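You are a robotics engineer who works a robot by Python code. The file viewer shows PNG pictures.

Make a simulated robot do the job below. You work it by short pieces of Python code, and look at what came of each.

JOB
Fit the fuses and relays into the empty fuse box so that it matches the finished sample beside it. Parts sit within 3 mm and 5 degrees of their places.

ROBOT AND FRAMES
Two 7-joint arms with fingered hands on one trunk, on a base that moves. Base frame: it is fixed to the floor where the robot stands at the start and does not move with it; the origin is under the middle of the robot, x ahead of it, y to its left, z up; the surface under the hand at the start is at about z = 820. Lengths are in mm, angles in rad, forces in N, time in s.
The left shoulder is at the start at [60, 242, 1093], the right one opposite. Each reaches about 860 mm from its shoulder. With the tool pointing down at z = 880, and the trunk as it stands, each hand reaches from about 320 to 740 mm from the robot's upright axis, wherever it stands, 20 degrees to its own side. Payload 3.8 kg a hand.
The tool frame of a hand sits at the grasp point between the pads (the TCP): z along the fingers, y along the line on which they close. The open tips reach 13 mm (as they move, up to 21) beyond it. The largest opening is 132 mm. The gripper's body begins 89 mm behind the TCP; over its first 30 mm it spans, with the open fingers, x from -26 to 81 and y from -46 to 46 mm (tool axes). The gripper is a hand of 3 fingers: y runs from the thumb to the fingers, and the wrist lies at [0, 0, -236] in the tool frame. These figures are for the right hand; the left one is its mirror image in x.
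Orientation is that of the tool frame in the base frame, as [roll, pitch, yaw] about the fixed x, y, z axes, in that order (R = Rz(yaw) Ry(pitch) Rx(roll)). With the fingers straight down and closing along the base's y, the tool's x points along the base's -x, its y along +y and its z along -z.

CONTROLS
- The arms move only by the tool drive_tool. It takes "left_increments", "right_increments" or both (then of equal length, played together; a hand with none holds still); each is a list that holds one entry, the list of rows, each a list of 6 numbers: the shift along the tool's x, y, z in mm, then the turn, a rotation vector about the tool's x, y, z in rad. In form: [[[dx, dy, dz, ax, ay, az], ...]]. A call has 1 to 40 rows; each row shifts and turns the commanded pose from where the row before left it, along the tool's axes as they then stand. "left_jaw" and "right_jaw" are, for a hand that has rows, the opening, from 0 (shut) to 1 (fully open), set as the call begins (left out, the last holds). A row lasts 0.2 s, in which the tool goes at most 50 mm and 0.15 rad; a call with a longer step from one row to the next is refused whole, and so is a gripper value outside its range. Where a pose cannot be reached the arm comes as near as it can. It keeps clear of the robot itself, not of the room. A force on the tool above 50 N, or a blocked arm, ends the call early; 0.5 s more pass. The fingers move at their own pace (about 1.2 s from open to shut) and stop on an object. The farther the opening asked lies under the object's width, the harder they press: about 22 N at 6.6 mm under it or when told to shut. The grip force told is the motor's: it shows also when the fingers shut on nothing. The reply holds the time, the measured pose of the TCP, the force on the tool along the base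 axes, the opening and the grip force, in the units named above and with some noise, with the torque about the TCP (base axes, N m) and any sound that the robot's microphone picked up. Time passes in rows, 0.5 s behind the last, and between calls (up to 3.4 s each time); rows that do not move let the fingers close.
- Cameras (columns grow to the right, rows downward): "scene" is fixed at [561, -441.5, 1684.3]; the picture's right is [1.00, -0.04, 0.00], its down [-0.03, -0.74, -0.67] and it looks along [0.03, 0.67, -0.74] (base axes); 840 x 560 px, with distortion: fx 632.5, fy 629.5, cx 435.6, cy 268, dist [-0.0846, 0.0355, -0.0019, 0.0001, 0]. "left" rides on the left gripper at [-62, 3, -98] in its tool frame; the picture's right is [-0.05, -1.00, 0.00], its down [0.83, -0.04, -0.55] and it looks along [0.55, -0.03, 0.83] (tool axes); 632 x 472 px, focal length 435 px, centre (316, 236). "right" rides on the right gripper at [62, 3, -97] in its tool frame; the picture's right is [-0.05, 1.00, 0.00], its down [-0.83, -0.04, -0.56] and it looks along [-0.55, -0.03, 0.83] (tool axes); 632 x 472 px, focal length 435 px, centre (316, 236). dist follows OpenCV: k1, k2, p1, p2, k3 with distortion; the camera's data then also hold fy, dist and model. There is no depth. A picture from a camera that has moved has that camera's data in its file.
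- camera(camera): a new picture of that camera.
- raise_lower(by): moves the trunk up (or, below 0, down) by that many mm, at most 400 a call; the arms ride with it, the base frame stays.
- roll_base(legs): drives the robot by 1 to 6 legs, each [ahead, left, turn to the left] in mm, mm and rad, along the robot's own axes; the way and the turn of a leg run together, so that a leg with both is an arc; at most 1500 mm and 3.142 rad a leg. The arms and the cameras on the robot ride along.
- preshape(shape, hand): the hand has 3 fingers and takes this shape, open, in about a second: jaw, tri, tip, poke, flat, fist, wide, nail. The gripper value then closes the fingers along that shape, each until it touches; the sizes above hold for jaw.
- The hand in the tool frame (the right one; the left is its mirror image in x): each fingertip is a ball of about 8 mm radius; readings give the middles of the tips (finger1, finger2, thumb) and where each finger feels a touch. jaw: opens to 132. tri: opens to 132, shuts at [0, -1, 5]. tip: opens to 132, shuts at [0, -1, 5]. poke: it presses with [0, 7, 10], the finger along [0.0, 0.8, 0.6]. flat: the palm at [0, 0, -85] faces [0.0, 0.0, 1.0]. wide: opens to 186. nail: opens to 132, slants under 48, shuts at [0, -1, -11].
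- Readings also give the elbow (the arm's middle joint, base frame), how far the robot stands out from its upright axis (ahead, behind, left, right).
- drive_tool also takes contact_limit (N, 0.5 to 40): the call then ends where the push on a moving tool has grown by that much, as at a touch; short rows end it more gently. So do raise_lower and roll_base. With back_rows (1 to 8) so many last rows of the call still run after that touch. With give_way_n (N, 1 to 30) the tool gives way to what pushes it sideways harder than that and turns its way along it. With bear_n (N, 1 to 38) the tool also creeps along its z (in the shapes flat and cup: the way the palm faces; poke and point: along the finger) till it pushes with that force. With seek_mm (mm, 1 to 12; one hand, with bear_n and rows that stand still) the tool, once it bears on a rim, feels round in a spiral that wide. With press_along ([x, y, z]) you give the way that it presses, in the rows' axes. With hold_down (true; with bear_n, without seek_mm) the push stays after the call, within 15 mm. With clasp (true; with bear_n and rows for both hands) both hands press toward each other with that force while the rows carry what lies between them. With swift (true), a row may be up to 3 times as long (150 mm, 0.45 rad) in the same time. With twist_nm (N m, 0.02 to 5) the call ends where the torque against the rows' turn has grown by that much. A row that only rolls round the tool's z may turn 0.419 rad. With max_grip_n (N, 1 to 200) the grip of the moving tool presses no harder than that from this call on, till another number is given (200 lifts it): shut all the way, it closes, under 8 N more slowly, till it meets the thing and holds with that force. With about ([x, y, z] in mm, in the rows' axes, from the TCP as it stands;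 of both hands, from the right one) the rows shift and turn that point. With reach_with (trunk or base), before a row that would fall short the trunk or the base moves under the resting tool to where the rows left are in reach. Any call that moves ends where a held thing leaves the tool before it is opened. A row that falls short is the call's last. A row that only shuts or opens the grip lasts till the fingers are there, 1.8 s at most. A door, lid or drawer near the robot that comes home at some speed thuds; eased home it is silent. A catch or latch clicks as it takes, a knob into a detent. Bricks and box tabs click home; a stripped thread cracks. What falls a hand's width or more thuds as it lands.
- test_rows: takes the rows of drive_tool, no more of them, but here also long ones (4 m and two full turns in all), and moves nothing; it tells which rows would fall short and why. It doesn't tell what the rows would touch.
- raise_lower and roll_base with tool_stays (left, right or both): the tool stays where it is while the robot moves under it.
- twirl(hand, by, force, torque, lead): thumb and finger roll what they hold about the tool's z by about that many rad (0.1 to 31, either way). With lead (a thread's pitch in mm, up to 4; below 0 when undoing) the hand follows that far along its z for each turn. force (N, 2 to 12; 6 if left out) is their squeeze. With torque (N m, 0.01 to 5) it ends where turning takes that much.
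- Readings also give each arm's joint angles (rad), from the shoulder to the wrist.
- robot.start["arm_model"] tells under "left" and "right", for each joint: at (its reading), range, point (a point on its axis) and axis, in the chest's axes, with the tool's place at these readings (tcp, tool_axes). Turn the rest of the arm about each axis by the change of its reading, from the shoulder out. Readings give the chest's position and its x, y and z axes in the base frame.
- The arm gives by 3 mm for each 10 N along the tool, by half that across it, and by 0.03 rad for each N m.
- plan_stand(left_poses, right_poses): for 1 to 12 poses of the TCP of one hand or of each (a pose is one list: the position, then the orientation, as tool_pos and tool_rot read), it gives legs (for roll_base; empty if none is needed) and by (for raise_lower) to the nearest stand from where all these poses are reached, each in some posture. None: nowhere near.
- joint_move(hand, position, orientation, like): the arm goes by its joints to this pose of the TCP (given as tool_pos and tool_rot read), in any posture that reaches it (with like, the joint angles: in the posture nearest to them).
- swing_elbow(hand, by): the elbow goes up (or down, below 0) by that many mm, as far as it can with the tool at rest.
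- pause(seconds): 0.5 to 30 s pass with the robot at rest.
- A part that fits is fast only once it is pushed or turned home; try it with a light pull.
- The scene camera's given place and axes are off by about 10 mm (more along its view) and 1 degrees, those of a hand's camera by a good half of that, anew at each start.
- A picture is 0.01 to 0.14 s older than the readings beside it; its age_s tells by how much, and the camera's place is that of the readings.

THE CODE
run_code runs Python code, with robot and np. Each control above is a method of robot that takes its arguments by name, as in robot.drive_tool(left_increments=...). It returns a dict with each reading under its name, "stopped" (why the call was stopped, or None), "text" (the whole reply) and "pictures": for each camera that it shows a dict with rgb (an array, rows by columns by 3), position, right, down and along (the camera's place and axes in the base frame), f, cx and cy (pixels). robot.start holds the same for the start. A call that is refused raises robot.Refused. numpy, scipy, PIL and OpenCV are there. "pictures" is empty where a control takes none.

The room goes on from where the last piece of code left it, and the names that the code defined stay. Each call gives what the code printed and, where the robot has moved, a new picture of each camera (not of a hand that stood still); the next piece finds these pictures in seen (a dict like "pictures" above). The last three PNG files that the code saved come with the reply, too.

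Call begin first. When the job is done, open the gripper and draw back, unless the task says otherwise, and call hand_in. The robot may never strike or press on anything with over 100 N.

Request:
begin()

```text
The code runs in /workdir/runs/start0.
time: 0.0
left_tool_pos: [284.8, 334.2, 1121.6]
left_tool_rot: [3.141, 0.0, -3.141]
left_ft_force: [-0.9, -0.8, -0.1]
left_wrist_torque: [0.03, 0.0, 0.0]
left_grip_width: 131.8
left_grasp_force: 0.0
left_shape: jaw
left_fingertips: [[-11.4, 74.4, 5.4], [11.6, 74.2, 4.4], [-0.6, -74.4, 3.9]]
left_joint angles: [0.442, 1.92, 0.778, 2.101, -0.826, 2.005, -0.609]
left_elbow: [119.6, 536.1, 1215.4]
right_tool_pos: [439.4, -15.6, 1039.9]
right_tool_rot: [3.141, 0.0, 3.14]
right_ft_force: [-1.6, 0.6, -1.1]
right_wrist_torque: [0.01, 0.02, -0.01]
right_grip_width: 131.9
right_grasp_force: 0.1
right_shape: jaw
right_fingertips: [[12.2, 73.7, 4.5], [-11.1, 73.8, 5.2], [0.1, -74.5, 4.5]]
right_joint angles: [2.044, 0.712, -0.965, 1.709, 1.778, -1.911, -0.063]
right_elbow: [394.2, -289.8, 1172.4]
trunk travel left (down, up): [-402.0, 80.0]
robot x, y, heading: [-1.8, 0.4, -0.003]
stands out: [486.0, 280.0, 609.0, 355.0]
chest position: [33.8, 1.1, 1102.4]
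chest axes: [[0.9163, 0.0, -0.4004], [0.0, 1.0, 0.0], [0.4004, 0.0, 0.9163]]
at 0 s; pictures: scene, right, left
```

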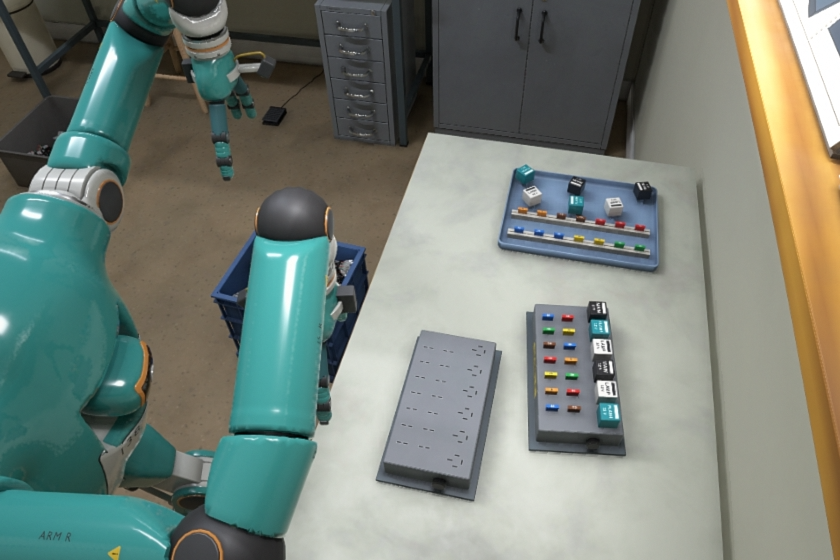

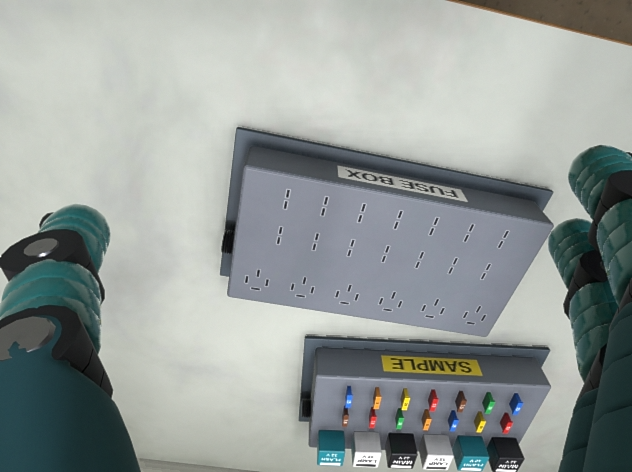

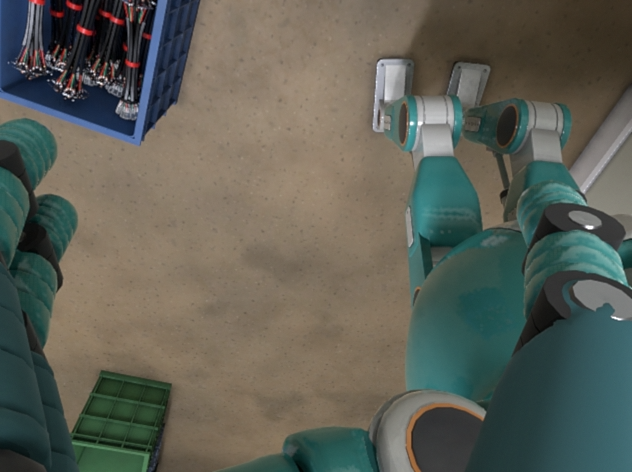

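```python
import cv2, json
from PIL import Image
s=robot.start
for k,v in s.items():
    if k not in('pictures','text'): print(k, v)
for c,p in s['pictures'].items():
    print(c,{k:v for k,v in p.items() if k!='rgb'})
im=s['pictures']['scene']['rgb']
Image.fromarray(im[140:290,480:680]).resize((1200,900),Image.LANCZOS).save('a.png')
Image.fromarray(im[290:470,500:660]).resize((960,1080),Image.LANCZOS).save('b.png')
im=s['pictures']['right']['rgb']
Image.fromarray(im[320:472,280:570]).resize((1450,760),Image.LANCZOS).rotate(180).save('c.png')
```

```text
stopped None
time 0.0
left_tool_pos [284.8, 334.2, 1121.6]
left_tool_rot [3.141, 0.0, -3.141]
left_ft_force [-0.9, -0.8, -0.1]
left_wrist_torque [0.03, 0.0, 0.0]
left_grip_width 131.8
left_grasp_force 0.0
left_shape jaw
left_fingertips [[-11.4, 74.4, 5.4], [11.6, 74.2, 4.4], [-0.6, -74.4, 3.9]]
left_joint angles [0.442, 1.92, 0.778, 2.101, -0.826, 2.005, -0.609]
left_elbow [119.6, 536.1, 1215.4]
right_tool_pos [439.4, -15.6, 1039.9]
right_tool_rot [3.141, 0.0, 3.14]
right_ft_force [-1.6, 0.6, -1.1]
right_wrist_torque [0.01, 0.02, -0.01]
right_grip_width 131.9
right_grasp_force 0.1
right_shape jaw
right_fingertips [[12.2, 73.7, 4.5], [-11.1, 73.8, 5.2], [0.1, -74.5, 4.5]]
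right_joint angles [2.044, 0.712, -0.965, 1.709, 1.778, -1.911, -0.063]
right_elbow [394.2, -289.8, 1172.4]
trunk travel left (down, up) [-402.0, 80.0]
robot x, y, heading [-1.8, 0.4, -0.003]
stands out [486.0, 280.0, 609.0, 355.0]
chest position [33.8, 1.1, 1102.4]
chest axes [[0.9163, 0.0, -0.4004], [0.0, 1.0, 0.0], [0.4004, 0.0, 0.9163]]
arm_model {'left': {'at': [0.44174, 1.92004, 0.77859, 2.1005, -0.82572, 2.00556, -0.60929], 'range': [[-1.15192, 2.96706], [-0.40143, 2.56563], [-2.56563, 2.56563], [0.03491, 2.51327], [-2.86234, 2.86234], [-2.00713, 2.00713], [-3.00197, 3.00197]], 'point': [[20.0, 173.9, 0.0], [28.7, 242.3, 1.9], [26.7, 333.3, 34.5], [32.1, 536.5, 137.0], [66.0, 485.1, 215.4], [128.1, 334.7, 335.7], [150.2, 334.7, 285.3]], 'axis': [[0.0, -0.9553, -0.2955], [0.904, -0.1263, 0.4084], [0.0211, -0.941, -0.3377], [0.9388, 0.1348, -0.3169], [-0.3072, 0.7433, -0.5942], [0.7509, 0.5729, 0.3285], [-0.4008, 0.0, 0.9162]], 'slides': [False, False, False, False, False, False, False], 'tcp': [222.9, 334.7, 119.1], 'tool_axes': [[-0.9162, -0.0008, -0.4008], [-0.0007, 1.0, -0.0003], [0.4008, 0.0, -0.9162]]}, 'right': {'at': [2.04396, 0.71227, -0.96534, 1.70885, 1.77919, -1.91044, -0.06213], 'range': [[-1.15192, 2.96706], [-0.40143, 2.56563], [-2.56563, 2.56563], [0.03491, 2.51327], [-2.86234, 2.86234], [-2.00713, 2.00713], [-3.00197, 3.00197]], 'point': [[20.0, -173.9, 0.0], [38.2, -234.1, 28.4], [117.0, -259.2, 78.4], [302.1, -290.8, 207.1], [318.7, -205.1, 255.3], [302.8, -14.7, 322.0], [324.8, -14.6, 271.6]], 'axis': [[0.0, -0.9553, 0.2955], [0.4556, -0.2631, -0.8504], [0.8156, -0.2595, 0.5172], [-0.5777, -0.3126, 0.7541], [-0.0785, 0.9408, 0.3298], [0.9145, -0.0638, 0.3996], [0.4005, 0.0005, -0.9163]], 'slides': [False, False, False, False, False, False, False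], 'tcp': [397.4, -14.6, 105.5], 'tool_axes': [[-0.9163, 0.0018, -0.4005], [0.0014, 1.0, 0.0012], [0.4005, 0.0005, -0.9163]]}}
scene {'position': array([ 561. , -441.5, 1684.3]), 'right': array([ 0.9991, -0.0425,  0.    ]), 'down': array([-0.0314, -0.7387, -0.6733]), 'along': array([ 0.0286,  0.6726, -0.7394]), 'f': 632.5, 'cx': 435.6, 'cy': 268.0, 'fy': 629.5, 'dist': array([-0.0846,  0.0355, -0.0019,  0.0001,  0.    ]), 'model': 'radial', 'age_s': 0.104}
right {'position': array([ 376.3,   -9.6, 1138.3]), 'right': array([5.310e-02, 9.986e-01, 2.000e-04]), 'down': array([ 0.8307, -0.0444,  0.555 ]), 'along': array([ 0.5542, -0.0293, -0.8318]), 'f': 434.7, 'cx': 316.0, 'cy': 236.0, 'age_s': 0.019}
left {'position': array([ 346.7,  338.9, 1219.3]), 'right': array([ 0.0519, -0.9986,  0.0011]), 'down': array([-0.8308, -0.0426,  0.5549]), 'along': array([-0.5542, -0.0297, -0.8319]), 'f': 434.7, 'cx': 316.0, 'cy': 236.0, 'age_s': 0.018}
at 0 s; pictures: a.png, b.png, c.png
```

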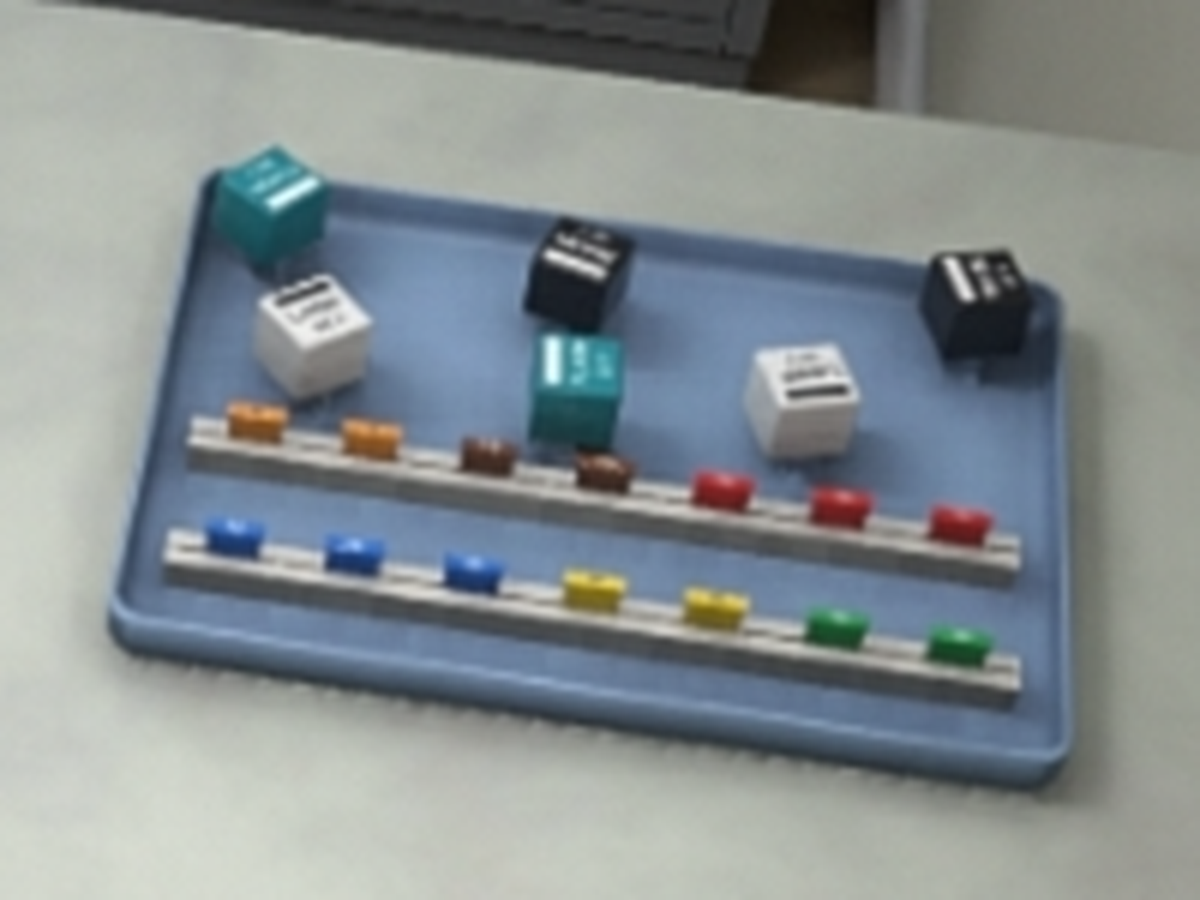

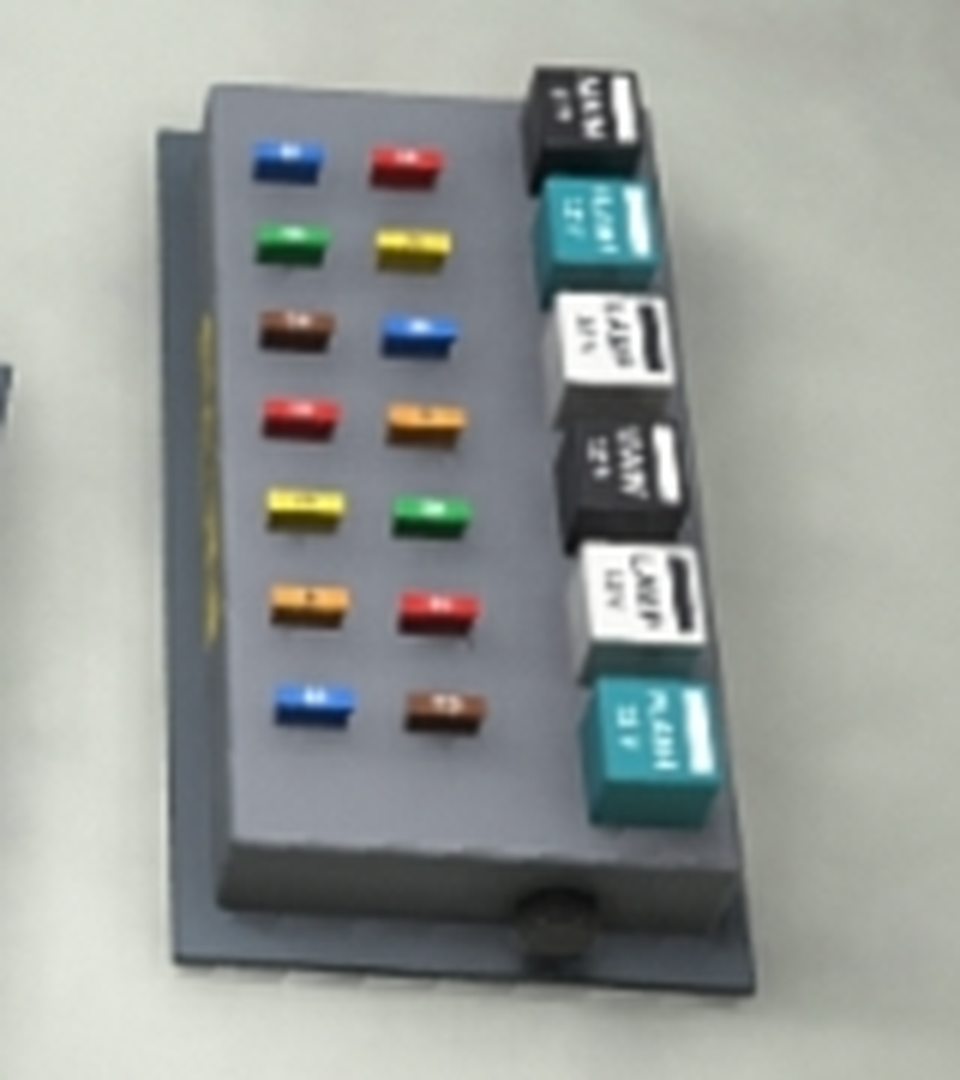

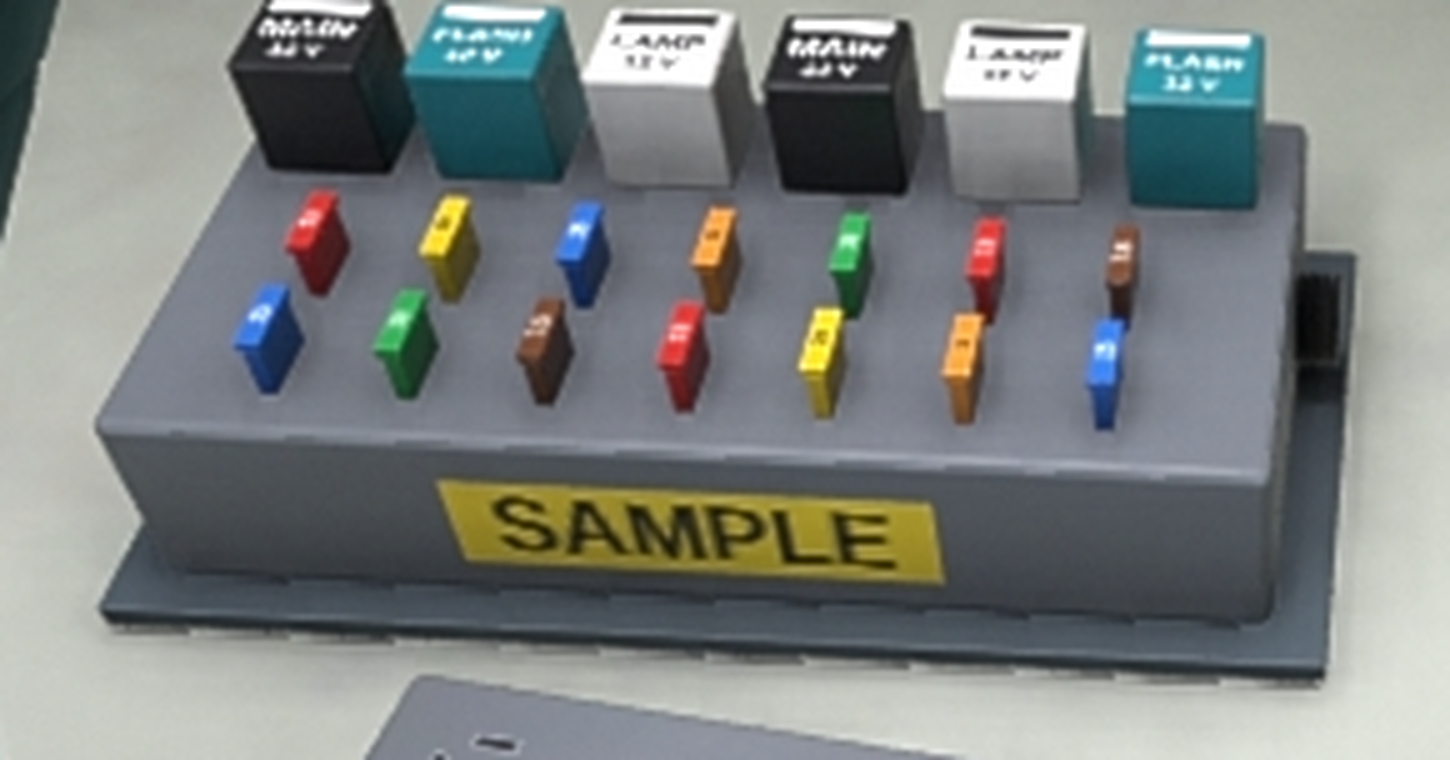

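```python
from scipy.spatial.transform import Rotation as Rot
import time
np.set_printoptions(precision=2,suppress=True,linewidth=160)
def ray(p,u,v):
    f=p['f'];fy=p.get('fy',f)
    if p.get('dist') is not None:
        K=np.array([[f,0,p['cx']],[0,fy,p['cy']],[0,0,1.]])
        x,y=cv2.undistortPoints(np.array([[[u,v]]],float),K,np.array(p['dist'],float))[0,0]
    else: x,y=(u-p['cx'])/f,(v-p['cy'])/fy
    d=x*np.array(p['right'])+y*np.array(p['down'])+np.array(p['along'])
    return np.array(p['position'],float),d/np.linalg.norm(d)
def onz(p,u,v,z):
    o,d=ray(p,u,v);return o+d*(z-o[2])/d[2]
def proj(p,X):
    X=np.atleast_2d(X)-np.array(p['position'])
    c=np.stack([X@p['right'],X@p['down'],X@p['along']],1)
    f=p['f'];fy=p.get('fy',f)
    if p.get('dist') is not None:
        K=np.array([[f,0,p['cx']],[0,fy,p['cy']],[0,0,1.]])
        return cv2.projectPoints(c,np.zeros(3),np.zeros(3),K,np.array(p['dist'],float))[0][:,0]
    return np.stack([c[:,0]/c[:,2]*f+p['cx'],c[:,1]/c[:,2]*fy+p['cy']],1)
def tri(obs):
    A=np.zeros((3,3));b=np.zeros(3)
    for p,u,v in obs:
        o,d=ray(p,u,v);M=np.eye(3)-np.outer(d,d);A+=M;b+=M@o
    return np.linalg.solve(A,b)
S=s['pictures']['scene'];Rr=s['pictures']['right']
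# box top corners
for a,b in [((421,331),(550,222)),((496,344),(486,336)),((469,481),(227,296)),((384,464),(244,166))]:
    X=tri([(S,*a),(Rr,*b)]);print(X,proj(S,X),proj(Rr,X))
for n,uv,z in [('trayA',(499,245),830),('trayB',(658,266),830),('trayC',(657,188),830),('trayD',(514,169),830),('f',(518,230),845),('f',(640,247),845),('f',(523,210),845),('f',(640,227),845),('rel',(525,170),860),('rel',(643,186),860),('samp',(548,317),870),('samp',(552,408),870),('table',(428,133),820),('table',(697,167),820),('table',(290,540),820),('table',(722,540),820)]:
    print(n,onz(S,*uv,z))
```

```text
[562.39 164.65 858.92] [[420.48 334.62]] [[557.86 225.21]]
[680.44 132.99 862.16] [[495.62 346.9 ]] [[490.83 338.66]]
[617.88 -93.31 866.14] [[466.87 483.94]] [[231.13 299.93]]
[502.61 -62.65 864.94] [[381.34 466.4 ]] [[248.64 171.38]]
trayA [716.34 389.54 830.  ]
trayB [1005.34  322.78  830.  ]
trayC [1066.08  542.52  830.  ]
trayD [773.77 615.8  830.  ]
f [754.21 413.37 845.  ]
f [976.94 358.66 845.  ]
f [771.44 469.17 845.  ]
f [991.11 412.06 845.  ]
rel [788.61 574.54 860.  ]
rel [1021.25  515.11  860.  ]
samp [771.04 182.84 870.  ]
samp [750.16  14.87 870.  ]
table [594.87 767.75 820.  ]
table [1182.29  621.47  820.  ]
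table [ 377.48 -144.47  820.  ]
table [ 960.93 -173.23  820.  ]
at 0 s; pictures: none, as the robot has not moved
```

```python
Lc=s['pictures']['left']
for z in (0,200,300):
    print(z,'crate scene',onz(S,212,293,z),onz(S,367,247,z),'left',onz(Lc,138,140,z),onz(Lc,0,92,z))
print(tri([(S,212,293),(Lc,138,140)]))
print('feet',onz(Lc,378,60,20),onz(Lc,374,130,20),onz(Lc,412,60,20),onz(Lc,488,64,20))
print('green',onz(Lc,170,385,100))
def P(x,y,z,yaw): return [x,y,z,np.pi,0,yaw]
for yaw in (np.pi-0.23, -0.23):
  ps=[P(754,413,850,yaw),P(977,358,850,yaw),P(991,412,850,yaw),P(788,574,860,yaw),P(1021,515,860,yaw),P(530,-50,880,yaw),P(600,-70,880,yaw),P(660,120,880,yaw),P(570,140,880,yaw)]
  for h in ('left','right'):
    try:
        r=robot.plan_stand(**{h+'_poses':ps});print(yaw,h,r['text'])
    except Exception as e: print(e)
```

```text
0 crate scene [-163.29 1004.1     0.  ] [ 375.83 1207.4     0.  ] left [-153.81  835.12    0.  ] [ -33.2  1190.93    0.  ]
200 crate scene [-77.29 832.45 200.  ] [ 397.81 1011.6   200.  ] left [-71.71 753.72 200.  ] [  29.12 1051.18  200.  ]
300 crate scene [-34.28 746.62 300.  ] [408.81 913.7  300.  ] left [-30.66 713.03 300.  ] [ 60.28 981.3  300.  ]
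[ -1.55 683.19 373.58]
feet [107.81 163.07  20.  ] [-80.76 149.71  20.  ] [112.4   74.38  20.  ] [ 112.85 -126.62   20.  ]
green [-1146.24   846.35   100.  ]
2.911592653589793 left legs: None
by: None
2.911592653589793 right legs: None
by: None
-0.23 left legs: None
by: None
-0.23 right legs: None
by: None
at 0 s; pictures: scene
```

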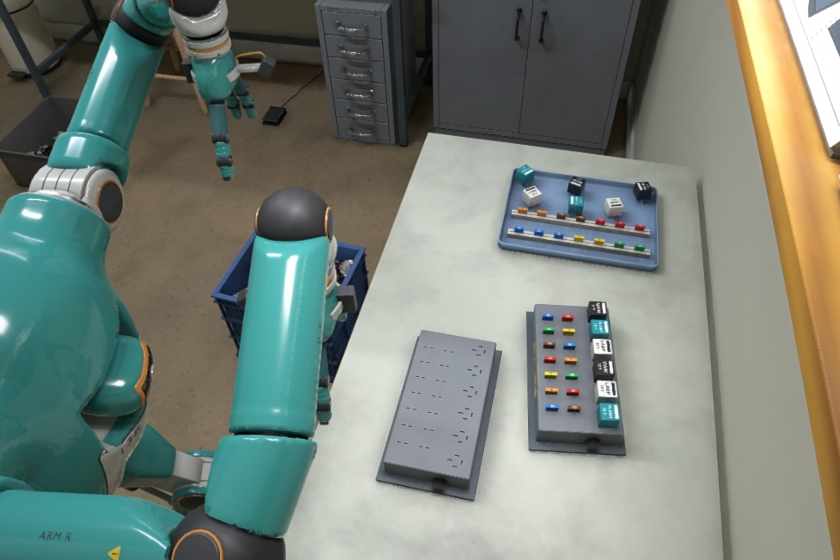

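```python
print([onz(S,*uv,373) for uv in [(212,293),(255,235),(367,247)]])
box=lambda yaw:[P(530,-50,880,yaw),P(600,-70,880,yaw),P(660,120,880,yaw),P(570,140,880,yaw)]
fus=lambda yaw:[P(754,413,850,yaw),P(977,358,850,yaw),P(991,412,850,yaw),P(771,469,850,yaw)]
rel=lambda yaw:[P(788,574,860,yaw),P(1021,515,860,yaw)]
for yaw in (np.pi-0.23, -0.23):
  for nm,ps in (('box',box(yaw)),('fus',fus(yaw)),('tray',fus(yaw)+rel(yaw)),('box+fus',box(yaw)+fus(yaw))):
   for h in ('left','right'):
    try:
        r=robot.plan_stand(**{h+'_poses':ps});print(round(yaw,2),nm,h,r['text'].replace('\n',' '))
    except Exception as e: print(e)
```

```text
[array([ -2.89, 683.96, 373.  ]), array([ 82.29, 906.53, 373.  ]), array([416.83, 842.24, 373.  ])]
2.91 box left legs: [[0.0, 0.0, -0.524]] by: 0.0
2.91 box right legs: [[150.0, 150.0, 0.0]] by: 0.0
2.91 fus left legs: [[300.0, 150.0, 0.0], [0.0, 0.0, -0.524]] by: 0.0
2.91 fus right legs: [[300.0, 225.0, 0.0], [0.0, 0.0, 1.047]] by: 0.0
2.91 tray left legs: [[300.0, 225.0, 0.0], [0.0, 0.0, -1.047]] by: 0.0
2.91 tray right legs: [[300.0, 225.0, 0.0], [0.0, 0.0, 1.047]] by: 0.0
2.91 box+fus left legs: [[300.0, 150.0, 0.0], [0.0, 0.0, -0.262]] by: 0.0
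2.91 box+fus right legs: [[225.0, 225.0, 0.0], [0.0, 0.0, 1.571]] by: -200.0
-0.23 box left legs: [[0.0, 0.0, -0.524]] by: 0.0
-0.23 box right legs: [[150.0, 150.0, 0.0]] by: 0.0
-0.23 fus left legs: [[300.0, 150.0, 0.0], [0.0, 0.0, -0.524]] by: 0.0
-0.23 fus right legs: [[300.0, 225.0, 0.0], [0.0, 0.0, 1.047]] by: 0.0
-0.23 tray left legs: [[300.0, 225.0, 0.0], [0.0, 0.0, -1.047]] by: 0.0
-0.23 tray right legs: [[300.0, 225.0, 0.0], [0.0, 0.0, 1.047]] by: 0.0
-0.23 box+fus left legs: [[225.0, 225.0, 0.0], [0.0, 0.0, -1.047]] by: -200.0
-0.23 box+fus right legs: [[225.0, 225.0, 0.0], [0.0, 0.0, 1.571]] by: -200.0
at 0 s; pictures: scene
```

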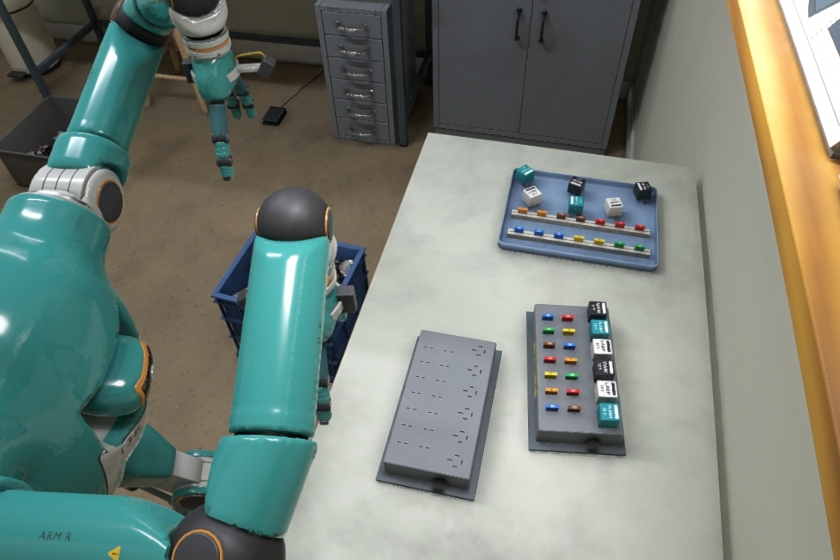

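```python
AM=s['arm_model']
def rv(a,t):
    a=np.asarray(a,float);K=np.array([[0,-a[2],a[1]],[a[2],0,-a[0]],[-a[1],a[0],0]]);return np.eye(3)+np.sin(t)*K+(1-np.cos(t))*K@K
for h in AM:
    for k in ('at','range','point','axis','tcp','tool_axes'): AM[h][k]=np.array(AM[h][k],float)
    AM[h]['axis']/=np.linalg.norm(AM[h]['axis'],axis=1)[:,None]
def fk(h,q):
    m=AM[h];R=np.eye(3);t=np.zeros(3);ps=[];ax=[]
    for i in range(7):
        ps.append(R@m['point'][i]+t);ax.append(R@m['axis'][i])
        Ri=rv(m['axis'][i],q[i]-m['at'][i]);ti=m['point'][i]-Ri@m['point'][i]
        t=R@ti+t;R=R@Ri
    return R@m['tcp']+t,R@m['tool_axes'].T,np.array(ps),np.array(ax)
Cp=np.array(s['chest position']);CR=np.array(s['chest axes']).T
for h in AM:
    p,R,ps,ax=fk(h,s[h+'_joint angles']);print(Cp+CR@p,'\n',CR@R,'\n',Cp+ps@CR.T)
def ik(h,p,R,q0,it=60,mid=0.0):
    m=AM[h];q=np.array(q0,float);lo,hi=m['range'][:,0]+0.03,m['range'][:,1]-0.03
    for k in range(it):
        pp,RR,ps,ax=fk(h,q)
        e=np.r_[(p-pp)/300,Rot.from_matrix(R@RR.T).as_rotvec()]
        if np.linalg.norm(e)<1e-3 and (mid==0 or k>25):break
        J=np.vstack([np.cross(ax,pp-ps).T/300,ax.T])
        w=np.ones(7)
        for _ in range(2):
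            Jw=J*w;Ji=Jw.T@np.linalg.inv(Jw@Jw.T+1e-3*np.eye(6));dq=w*(Ji@e)
            bad=((q+dq<lo)|(q+dq>hi))&((q<=lo+1e-6)|(q>=hi-1e-6))
            if not bad.any():break
            w[bad]=0
        if mid and k<25:
            x=(q-(lo+hi)/2)/((hi-lo)/2);g=-x**5*mid
            dq+=(np.eye(7)-np.linalg.pinv(J)@J)@g
        n=np.abs(dq).max()
        if n>0.3:dq*=0.3/n
        q=np.clip(q+dq,lo,hi)
    pp,RR,ps,ax=fk(h,q)
    return q,np.linalg.norm(p-pp),np.linalg.norm(Rot.from_matrix(R@RR.T).as_rotvec())
```

```text
[ 285.79  335.73 1122.13] 
 [[-1. -0.  0.]
 [-0.  1.  0.]
 [-0.  0. -1.]] 
 [[  52.13  175.   1094.39]
 [  60.86  243.4  1092.65]
 [  72.08  334.4  1123.32]
 [ 118.08  537.61 1215.06]
 [ 180.54  486.17 1273.28]
 [ 285.61  335.72 1358.56]
 [ 285.69  335.72 1303.52]]
[ 440.34  -13.51 1040.03] 
 [[-1.  0.  0.]
 [ 0.  1.  0.]
 [-0.  0. -1.]] 
 [[  52.13 -172.8  1094.39]
 [  80.17 -233.   1113.13]
 [ 172.41 -258.07 1127.39]
 [ 393.55 -289.62 1171.21]
 [ 428.02 -203.91 1208.75]
 [ 440.06  -13.52 1276.29]
 [ 440.11  -13.44 1221.3 ]]
at 0 s; pictures: none, as the robot has not moved
```

```python
last=s
LOG=[]
def upd(r):
    global last
    last=r;LOG.append({k:v for k,v in r.items() if k!='pictures'});return r
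def pose(h,r=None):
    r=r or last
    return np.array(r[h+'_tool_pos'],float),Rot.from_euler('xyz',r[h+'_tool_rot']).as_matrix()
def Rdown(yaw): return Rot.from_euler('xyz',[np.pi,0,yaw]).as_matrix()
def rows_to(p0,R0,p1,R1,step=35,astep=0.12,nmin=1):
    w=Rot.from_matrix(R0.T@R1).as_rotvec()
    n=int(max(nmin,np.ceil(np.linalg.norm(p1-p0)/step),np.ceil(np.linalg.norm(w)/astep)))
    rows=[];R=R0
    for i in range(n):
        rows.append([*map(float,R.T@(p1-p0)/n),*map(float,w/n)]);R=R@Rot.from_rotvec(w/n).as_matrix()
    return rows
def drive(h,rows,jaw=None,**kw):
    a={h+'_increments':[rows]}
    if jaw is not None:a[h+'_jaw']=float(jaw)
    return upd(robot.drive_tool(**a,**kw))
Z6=[0.]*6
def st(h='left',r=None):
    r=r or last
    print('t',r['time'],h,r[h+'_tool_pos'],r[h+'_tool_rot'],'F',r[h+'_ft_force'],'w',r[h+'_grip_width'],'g',r[h+'_grasp_force'],'q',r[h+'_joint angles'],'STOP' if r['stopped'] else '',r['stopped'] or '')
def cam(c):
    r=robot.camera(camera=c);upd(r);return r['pictures'][c]
for sh in ('tri','nail','tip'):
    r=upd(robot.preshape(shape=sh,hand='left'));print(sh,r['left_fingertips'],r['left_grip_width'])
    for j in (0.3,0.12,0.0):
        r=drive('left',[Z6]*3,jaw=j);print(j,r['left_fingertips'],r['left_grip_width'],r['left_grasp_force'])
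        if j==0.12: Image.fromarray(cam('left')['rgb']).save(sh+'.png')
print(r['text'])
```

```text
tri [[-11.4, 74.4, 5.4], [11.6, 74.2, 4.4], [-0.6, -74.4, 3.9]] 131.8
0.3 [[-11.3, 27.5, 5.2], [12.1, 27.4, 4.9], [-0.6, -27.9, 4.1]] 37.8 0.0
0.12 [[-12.6, 14.9, 5.5], [11.4, 14.9, 4.8], [0.9, -17.2, 3.6]] 14.9 0.0
0.0 [[-11.9, 2.2, 4.2], [12.0, 1.9, 4.2], [0.3, -0.8, 1.5]] 0.0 21.7
nail [[-11.6, 65.2, 7.7], [11.6, 64.8, 7.6], [0.0, -71.2, 5.4]] 130.7
0.3 [[-12.3, 27.6, -11.3], [12.0, 28.2, -11.4], [-0.6, -29.5, -12.6]] 40.1 0.1
0.12 [[-11.8, 15.5, -10.6], [12.6, 15.4, -11.1], [0.2, -17.2, -11.9]] 14.9 0.1
0.0 [[-12.1, 2.3, -12.1], [12.6, 1.7, -11.6], [-0.5, -2.9, -14.1]] 0.0 22.1
tip [[-11.8, 69.4, 6.9], [11.6, 67.9, 7.1], [-0.7, -72.3, 4.8]] 123.3
0.3 [[-11.9, 26.5, 4.6], [12.4, 26.1, 5.4], [0.3, -28.7, 3.7]] 38.5 0.0
0.12 [[-11.8, 14.7, 4.5], [11.5, 15.3, 5.0], [0.3, -15.8, 4.3]] 14.2 0.1
0.0 [[-12.1, 0.5, 3.8], [11.8, 1.2, 3.5], [-0.1, -2.4, 2.3]] 0.0 22.0
time: 20.2
left_tool_pos: [284.8, 334.2, 1121.6]
left_tool_rot: [3.141, 0.0, -3.141]
left_ft_force: [0.3, 0.3, -0.3]
left_mean force: [0.03, -0.08, 0.08]
left_wrist_torque: [-0.05, -0.03, -0.02]
left_grip_width: 0.0
left_grasp_force: 22.0
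left_shape: tip
left_fingertips: [[-12.1, 0.5, 3.8], [11.8, 1.2, 3.5], [-0.1, -2.4, 2.3]]
left_joint angles: [0.442, 1.92, 0.778, 2.101, -0.826, 2.005, -0.609]
left_elbow: [119.6, 536.1, 1215.4]
right_tool_pos: [439.4, -15.6, 1039.9]
right_tool_rot: [3.141, 0.0, 3.14]
right_ft_force: [-0.2, -0.2, -0.7]
right_mean force: [-0.07, 0.02, 0.3]
right_wrist_torque: [-0.02, -0.05, 0.03]
right_grip_width: 131.9
right_grasp_force: 0.1
right_shape: jaw
right_fingertips: [[12.2, 73.7, 4.5], [-11.1, 73.8, 5.2], [0.1, -74.5, 4.5]]
right_joint angles: [2.044, 0.712, -0.965, 1.709, 1.778, -1.911, -0.063]
right_elbow: [394.2, -289.8, 1172.4]
left joints allow a turn about the tool's z of: [2.269, -3.491]
trunk travel left (down, up): [-402.0, 80.0]
robot x, y, heading: [-1.8, 0.4, -0.003]
stands out: [486.0, 280.0, 609.0, 355.0]
chest position: [33.8, 1.1, 1102.4]
chest axes: [[0.9163, 0.0, -0.4004], [0.0, 1.0, 0.0], [0.4004, 0.0, 0.9163]]
at 20 s; pictures: scene, left, tri.png, nail.png, tip.png
```

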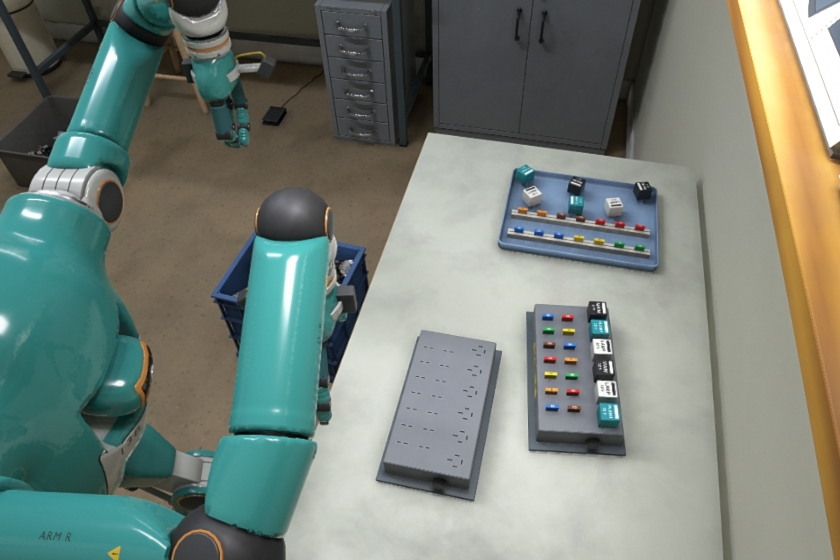

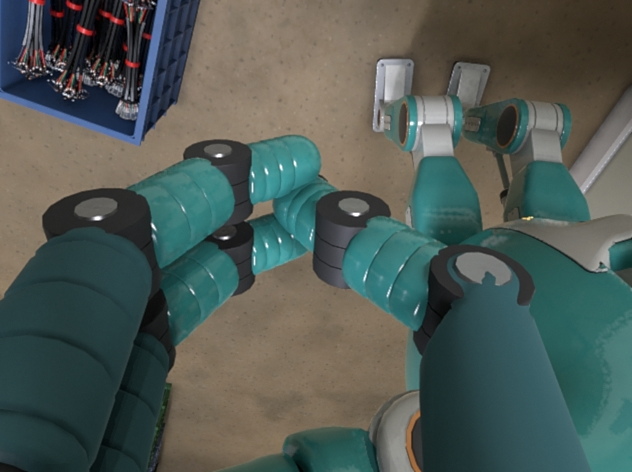

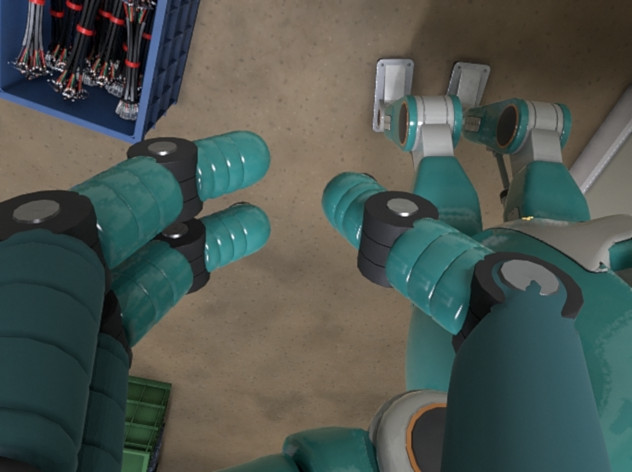

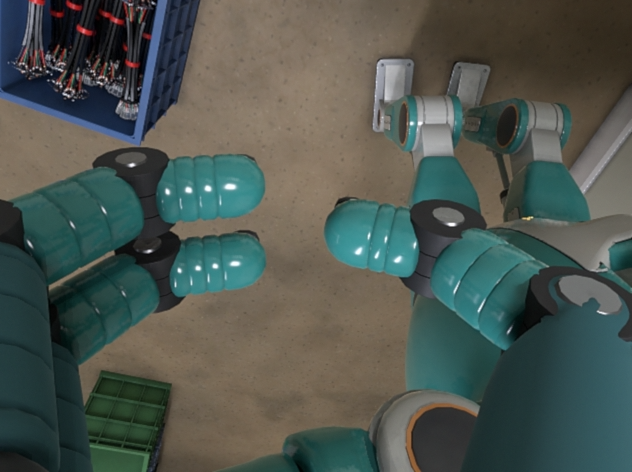

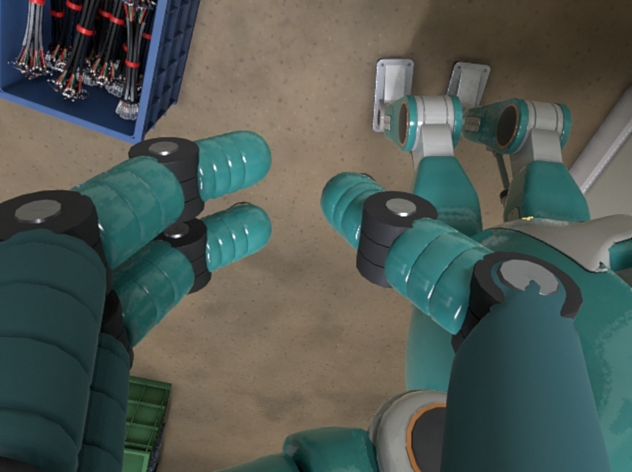

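```python
def goto(h,p1,R1=None,jaw=None,step=35,astep=0.12,settle=1,**kw):
    p0,R0=pose(h)
    if R1 is None:R1=R0
    rows=rows_to(p0,R0,np.array(p1,float),R1,step,astep)+[Z6]*settle
    for i in range(0,len(rows),40):
        r=drive(h,rows[i:i+40],jaw=jaw,**kw)
        if r['stopped']:print('STOP',r['stopped']);break
    return r
def test(h,p1,R1=None):
    p0,R0=pose(h)
    if R1 is None:R1=R0
    r=robot.test_rows(**{h+'_increments':[rows_to(p0,R0,np.array(p1,float),R1,45,0.14)[:40]]});return r['text']
r=drive('left',[[0,0,0,0,0,-np.pi/10]]*10+[Z6],jaw=1);st()
Image.fromarray(cam('left')['rgb']).save('a.png')
R1=Rot.from_euler('y',-0.7).as_matrix()@Rdown(0)
print(test('left',[250,380,850],R1))
```

```text
t 24.8 left [284.9, 334.2, 1121.5] [-3.137, -0.002, 0.006] F [-0.5, 0.2, 0.6] w 132.0 g 0.0 q [0.489, 1.922, 0.733, 2.103, -0.826, 2.005, 2.536]  
Traceback (most recent call last):
  File "code7", line 17, in <module>
    print(test('left',[250,380,850],R1))
          ~~~~^^^^^^^^^^^^^^^^^^^^^^^^^
  File "code7", line 11, in test
    p0,R0=pose(h)
          ~~~~^^^
  File "code6", line 9, in pose
    return np.array(r[h+'_tool_pos'],float),Rot.from_euler('xyz',r[h+'_tool_rot']).as_matrix()
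                    ~^^^^^^^^^^^^^^^
KeyError: 'left_tool_pos'
at 25 s; pictures: scene, left, a.png
```

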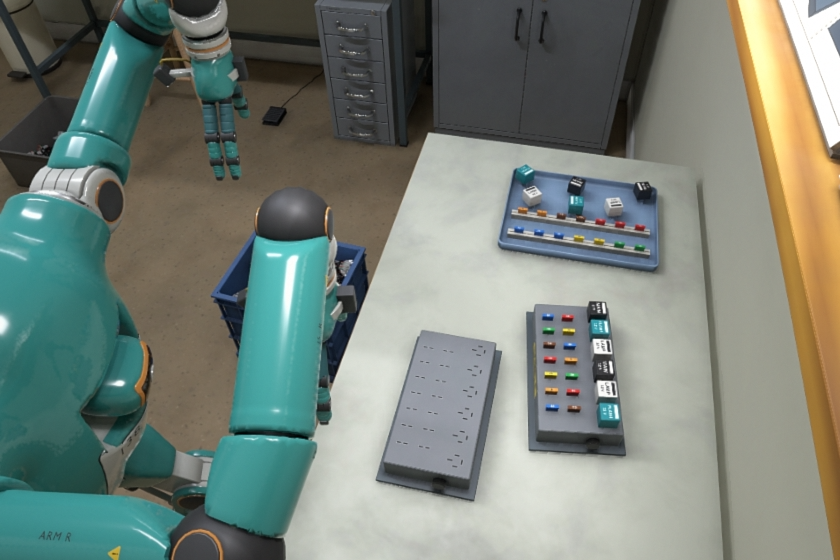

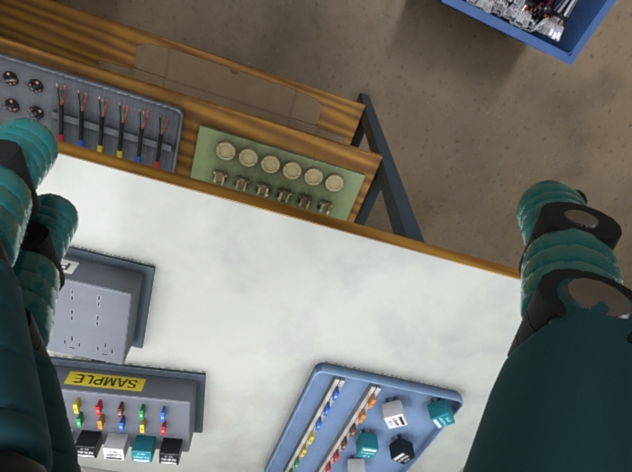

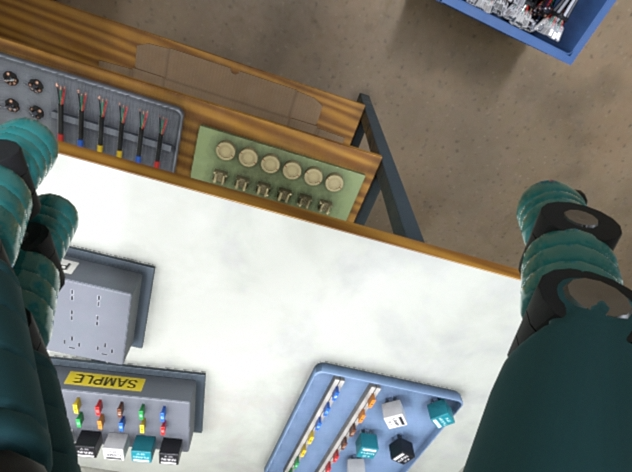

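```python
print(last.keys());print(last['text'])
def cam(c):
    r=robot.camera(camera=c);return r['pictures'][c]
last=[l for l in LOG if 'left_tool_pos' in l][-1]
L2=seen['left'];print({k:v for k,v in L2.items() if k!='rgb'})
n_=np.array([0.973,-0.232,0]);t_=np.array([0.232,0.973,0])
def nt(X):return np.array([X@n_,X@t_,X[2]])
print('edge',nt(onz(L2,60,152,820)),nt(onz(L2,518,278,820)),nt(onz(L2,60,143,790)),nt(onz(L2,518,270,790)))
for z in (0,100,200,300,400):
    print(z,'leg',nt(onz(L2,365,95,z)),'shelf1',nt(onz(L2,365,105,z)),nt(onz(L2,40,0,z)),'shelf2',nt(onz(L2,382,157,z)),nt(onz(L2,0,38,z)))
print('crate',onz(L2,570,63,373),onz(L2,442,0,373))
print('knee',tri([(S,195,470),(Lc,530,125)]))
for z in (400,450,500): print(onz(Lc,425,95,z),onz(Lc,535,98,z))
```

```text
dict_keys(['stopped', 'text', 'taken', 'pictures'])
taken
{'position': array([ 221.8,  331.5, 1220.8]), 'right': array([-0.06,  1.  ,  0.  ]), 'down': array([0.83, 0.05, 0.56]), 'along': array([ 0.56,  0.03, -0.83]), 'f': 434.7, 'cx': 316.0, 'cy': 236.0, 'age_s': 0.034}
edge [372.31 183.24 820.  ] [384.8  699.91 820.  ] [379.28 169.23 790.  ] [391.73 717.35 790.  ]
0 leg [430.62 607.82   0.  ] shelf1 [456.77 617.49   0.  ] [ 442.49 -243.93    0.  ] shelf2 [589.7  721.19   0.  ] [ 563.92 -347.18    0.  ]
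100 leg [406.72 588.67 100.  ] shelf1 [430.74 597.55 100.  ] [ 417.62 -193.31  100.  ] shelf2 [552.78 692.75 100.  ] [ 529.11 -288.11  100.  ]
200 leg [382.83 569.52 200.  ] shelf1 [404.7 577.6 200. ] [ 392.75 -142.7   200.  ] shelf2 [515.85 664.31 200.  ] [ 494.29 -229.03  200.  ]
300 leg [358.93 550.36 300.  ] shelf1 [378.66 557.66 300.  ] [367.88 -92.08 300.  ] shelf2 [478.92 635.88 300.  ] [ 459.48 -169.96  300.  ]
400 leg [335.04 531.21 400.  ] shelf1 [352.62 537.71 400.  ] [343.02 -41.46 400.  ] shelf2 [442.   607.44 400.  ] [ 424.66 -110.88  400.  ]
crate [376.59 815.57 373.  ] [287.99 555.52 373.  ]
knee [161.8   39.96 649.19]
[126.65 123.24 400.  ] [131.77 -83.37 400.  ]
[140.08 136.4  450.  ] [144.88 -57.6  450.  ]
[153.5  149.56 500.  ] [158.   -31.83 500.  ]
at 25 s; pictures: none, as the robot has not moved
```

```python
X=tri([(S,367,247),(L2,570,63)]);print('crate',X,proj(S,X),proj(L2,X));zc=X[2]
print([onz(S,*uv,zc) for uv in [(212,293),(255,235),(367,247)]],onz(L2,442,0,zc),onz(Lc,138,140,zc),onz(Lc,0,92,zc))
for a,b in [((525,171),(441,416)),((576,181),(403,452)),((532,192),(394,418))]:
    X=tri([(S,*a),(L2,*b)]);print(X,proj(S,X),proj(L2,X))
def chest(x,y,hd,dz=0):
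    Rz=rv([0,0,1],hd);return np.array([x,y,0])+Rz@np.array([35.6,0.7,1102.4+dz]),Rz@CR
keys=[(740,413,845),(965,358,845),(980,412,845),(758,469,845),(775,574,860),(1008,515,860),(530,-50,875),(600,-70,890),(660,120,890),(570,140,875)]
def margin(q,h='left'):
    m=AM[h]['range'];return np.minimum(q-m[:,0],m[:,1]-q)[:6].min()
def evalstand(n,t,hd,dz=0,verbose=False):
    c=n*n_+t*t_;cp,cr=chest(c[0],c[1],hd,dz);worst=9
    for k in keys:
      for up in (0,70):
        p=cr.T@(np.array(k)+[0,0,up]-cp);R=cr.T@Rdown(np.pi+hd)
        q,e,a=ik('left',p,R,[0.9,1.3,0.8,1.6,-1.2,1.8,-0.3],it=45,mid=0.3)
        mg=margin(q) if e<2 and a<0.01 else -e/100-a
        if verbose:print(k,up,q,round(mg,2))
        worst=min(worst,mg)
    return worst
t0=time.time()
for hd in (-0.6,-0.8,-1.0,-1.2):
  for n in (150,190):
    print(hd,n,[round(evalstand(n,t,hd),2) for t in (200,260,320,380)])
print(time.time()-t0)
```

```text
crate [399.05 847.43 346.61] [[361.69 252.23]] [[575.01  73.14]]
[array([-14.24, 706.62, 346.61]), array([ 72.66, 933.66, 346.61]), array([413.93, 868.07, 346.61])] [290.05 562.5  346.61] [-11.53 694.06 346.61] [ 74.8  948.73 346.61]
[781.55 554.22 855.35] [[522.73 178.17]] [[448.13 425.53]]
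[879.12 516.11 855.83] [[573.43 188.94]] [[409.75 461.99]]
[784.9  485.48 858.56] [[529.35 199.2 ]] [[400.5  427.49]]
-0.6 150 [np.float64(-0.39), np.float64(0.11), np.float64(0.26), np.float64(0.27)]
-0.6 190 [np.float64(-0.05), np.float64(-0.17), np.float64(0.17), np.float64(0.13)]
-0.8 150 [np.float64(-0.37), np.float64(-0.96), np.float64(0.08), np.float64(0.2)]
-0.8 190 [np.float64(-0.94), np.float64(-0.13), np.float64(-0.04), np.float64(0.06)]
-1.0 150 [np.float64(-0.52), np.float64(-0.28), np.float64(-0.96), np.float64(0.08)]
-1.0 190 [np.float64(-0.8), np.float64(-0.83), np.float64(-0.15), np.float64(-0.1)]
-1.2 150 [np.float64(-0.8), np.float64(-0.62), np.float64(-0.33), np.float64(0.03)]
-1.2 190 [np.float64(-1.11), np.float64(-0.88), np.float64(-1.28), np.float64(-0.19)]
5.080224275588989
at 25 s; pictures: none, as the robot has not moved
```

```python
for hd in (-0.35,-0.45,-0.55,-0.65,-0.75):
  for n in (130,150,170):
    print(hd,n,[float(round(evalstand(n,t,hd),2)) for t in (260,290,320,350,380)])
evalstand(150,330,-0.6,verbose=True)
```

```text
-0.35 130 [-0.55, -0.44, -0.33, -0.23, -0.27]
-0.35 150 [-0.35, -0.22, -0.12, 0.16, -0.16]
-0.35 170 [-0.14, 0.16, 0.35, 0.35, -0.04]
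-0.45 130 [-0.39, -0.25, -0.14, -0.04, -0.03]
-0.45 150 [-0.19, -0.05, 0.35, 0.36, 0.33]
-0.45 170 [0.19, 0.27, 0.31, 0.29, 0.29]
-0.55 130 [-0.28, -0.13, 0.29, 0.36, 0.37]
-0.55 150 [-0.04, 0.23, 0.31, 0.31, 0.29]
-0.55 170 [0.1, 0.18, 0.26, 0.24, 0.22]
-0.65 130 [-0.18, 0.19, 0.27, 0.31, 0.32]
-0.65 150 [0.06, 0.14, 0.22, 0.29, 0.25]
-0.65 170 [0.03, 0.09, 0.17, 0.23, 0.2]
-0.75 130 [-0.05, 0.1, 0.18, 0.26, 0.28]
-0.75 150 [-0.56, 0.05, 0.13, 0.21, 0.23]
-0.75 170 [-0.96, -0.03, 0.08, 0.17, 0.16]
(740, 413, 845) 0 [-0.03  1.83  0.26  2.18 -1.48  1.28 -0.89] 0.33
(740, 413, 845) 70 [-0.17  1.78  0.65  2.16 -1.37  1.52 -0.91] 0.35
(965, 358, 845) 0 [ 1.49  1.37 -1.09  1.18 -1.53  1.49 -1.41] 0.52
(965, 358, 845) 70 [ 1.69  1.43 -1.22  1.17 -1.45  1.58 -1.42] 0.42
(980, 412, 845) 0 [ 1.41  1.42 -1.01  1.11 -1.52  1.5  -1.55] 0.51
(980, 412, 845) 70 [ 1.62  1.48 -1.15  1.1  -1.45  1.59 -1.55] 0.41
(758, 469, 845) 0 [-0.35  1.64  0.62  2.11 -1.54  1.4  -1.08] 0.41
(758, 469, 845) 70 [-0.42  1.64  0.91  2.09 -1.42  1.59 -1.09] 0.41
(775, 574, 860) 0 [-0.57  1.42  0.91  1.96 -1.57  1.54 -1.43] 0.47
(775, 574, 860) 70 [-0.63  1.46  1.15  1.94 -1.46  1.7  -1.43] 0.31
(1008, 515, 860) 0 [ 1.36  1.47 -0.95  0.83 -1.51  1.53 -1.87] 0.47
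(1008, 515, 860) 70 [ 1.59  1.52 -1.12  0.81 -1.47  1.64 -1.88] 0.37
(530, -50, 875) 0 [ 2.12  0.41 -1.48  1.49 -1.42  1.41 -0.05] 0.6
(530, -50, 875) 70 [ 2.25  0.44 -1.45  1.47 -1.28  1.48 -0.08] 0.53
(600, -70, 890) 0 [ 2.11  0.42 -1.48  1.27 -1.38  1.45 -0.29] 0.55
(600, -70, 890) 70 [ 2.24  0.45 -1.47  1.24 -1.26  1.53 -0.32] 0.48
(660, 120, 890) 0 [ 1.97  1.04 -1.42  1.97 -1.45  1.44 -0.22] 0.55
(660, 120, 890) 70 [ 2.13  1.08 -1.42  1.93 -1.29  1.51 -0.26] 0.5
(570, 140, 875) 0 [ 1.97  0.97 -1.42  2.22 -1.51  1.41  0.11] 0.29
(570, 140, 875) 70 [ 2.13  1.02 -1.37  2.2  -1.31  1.47  0.06] 0.32
at 25 s; pictures: none, as the robot has not moved
```

```python
r=upd(robot.roll_base(legs=[[0,0,-0.5],[10,300,0]]));print(r['text'])
```

```text
time: 29.7
left_tool_pos: [571.4, 418.2, 1122.3]
left_tool_rot: [-3.137, -0.002, -0.508]
left_ft_force: [-0.2, 1.5, 0.8]
left_wrist_torque: [0.0, -0.02, 0.02]
left_grip_width: 132.0
left_grasp_force: 0.1
left_shape: tip
left_fingertips: [[-12.4, 73.9, 4.8], [11.5, 73.4, 4.3], [-0.1, -74.7, 3.7]]
left_joint angles: [0.49, 1.92, 0.733, 2.105, -0.824, 2.007, 2.534]
left_elbow: [524.5, 673.8, 1212.9]
right_tool_pos: [535.6, 37.5, 1040.0]
right_tool_rot: [3.141, 0.0, 2.629]
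right_ft_force: [-0.4, 0.7, -0.1]
right_wrist_torque: [0.01, 0.01, 0.01]
right_grip_width: 131.9
right_grasp_force: 0.2
right_shape: jaw
right_fingertips: [[12.2, 73.7, 4.5], [-11.1, 73.8, 5.2], [0.1, -74.5, 4.5]]
right_joint angles: [2.044, 0.712, -0.965, 1.709, 1.778, -1.911, -0.063]
right_elbow: [360.0, -180.2, 1171.0]
trunk travel left (down, up): [-402.0, 80.0]
robot x, y, heading: [156.3, 267.7, -0.507]
stands out: [486.0, 280.0, 608.0, 356.0]
chest position: [187.8, 247.8, 1102.4]
chest axes: [[0.8003, -0.4465, -0.4003], [0.4873, 0.8732, 0.0003], [0.3494, -0.1953, 0.9164]]
at 30 s; pictures: scene, right, left
```

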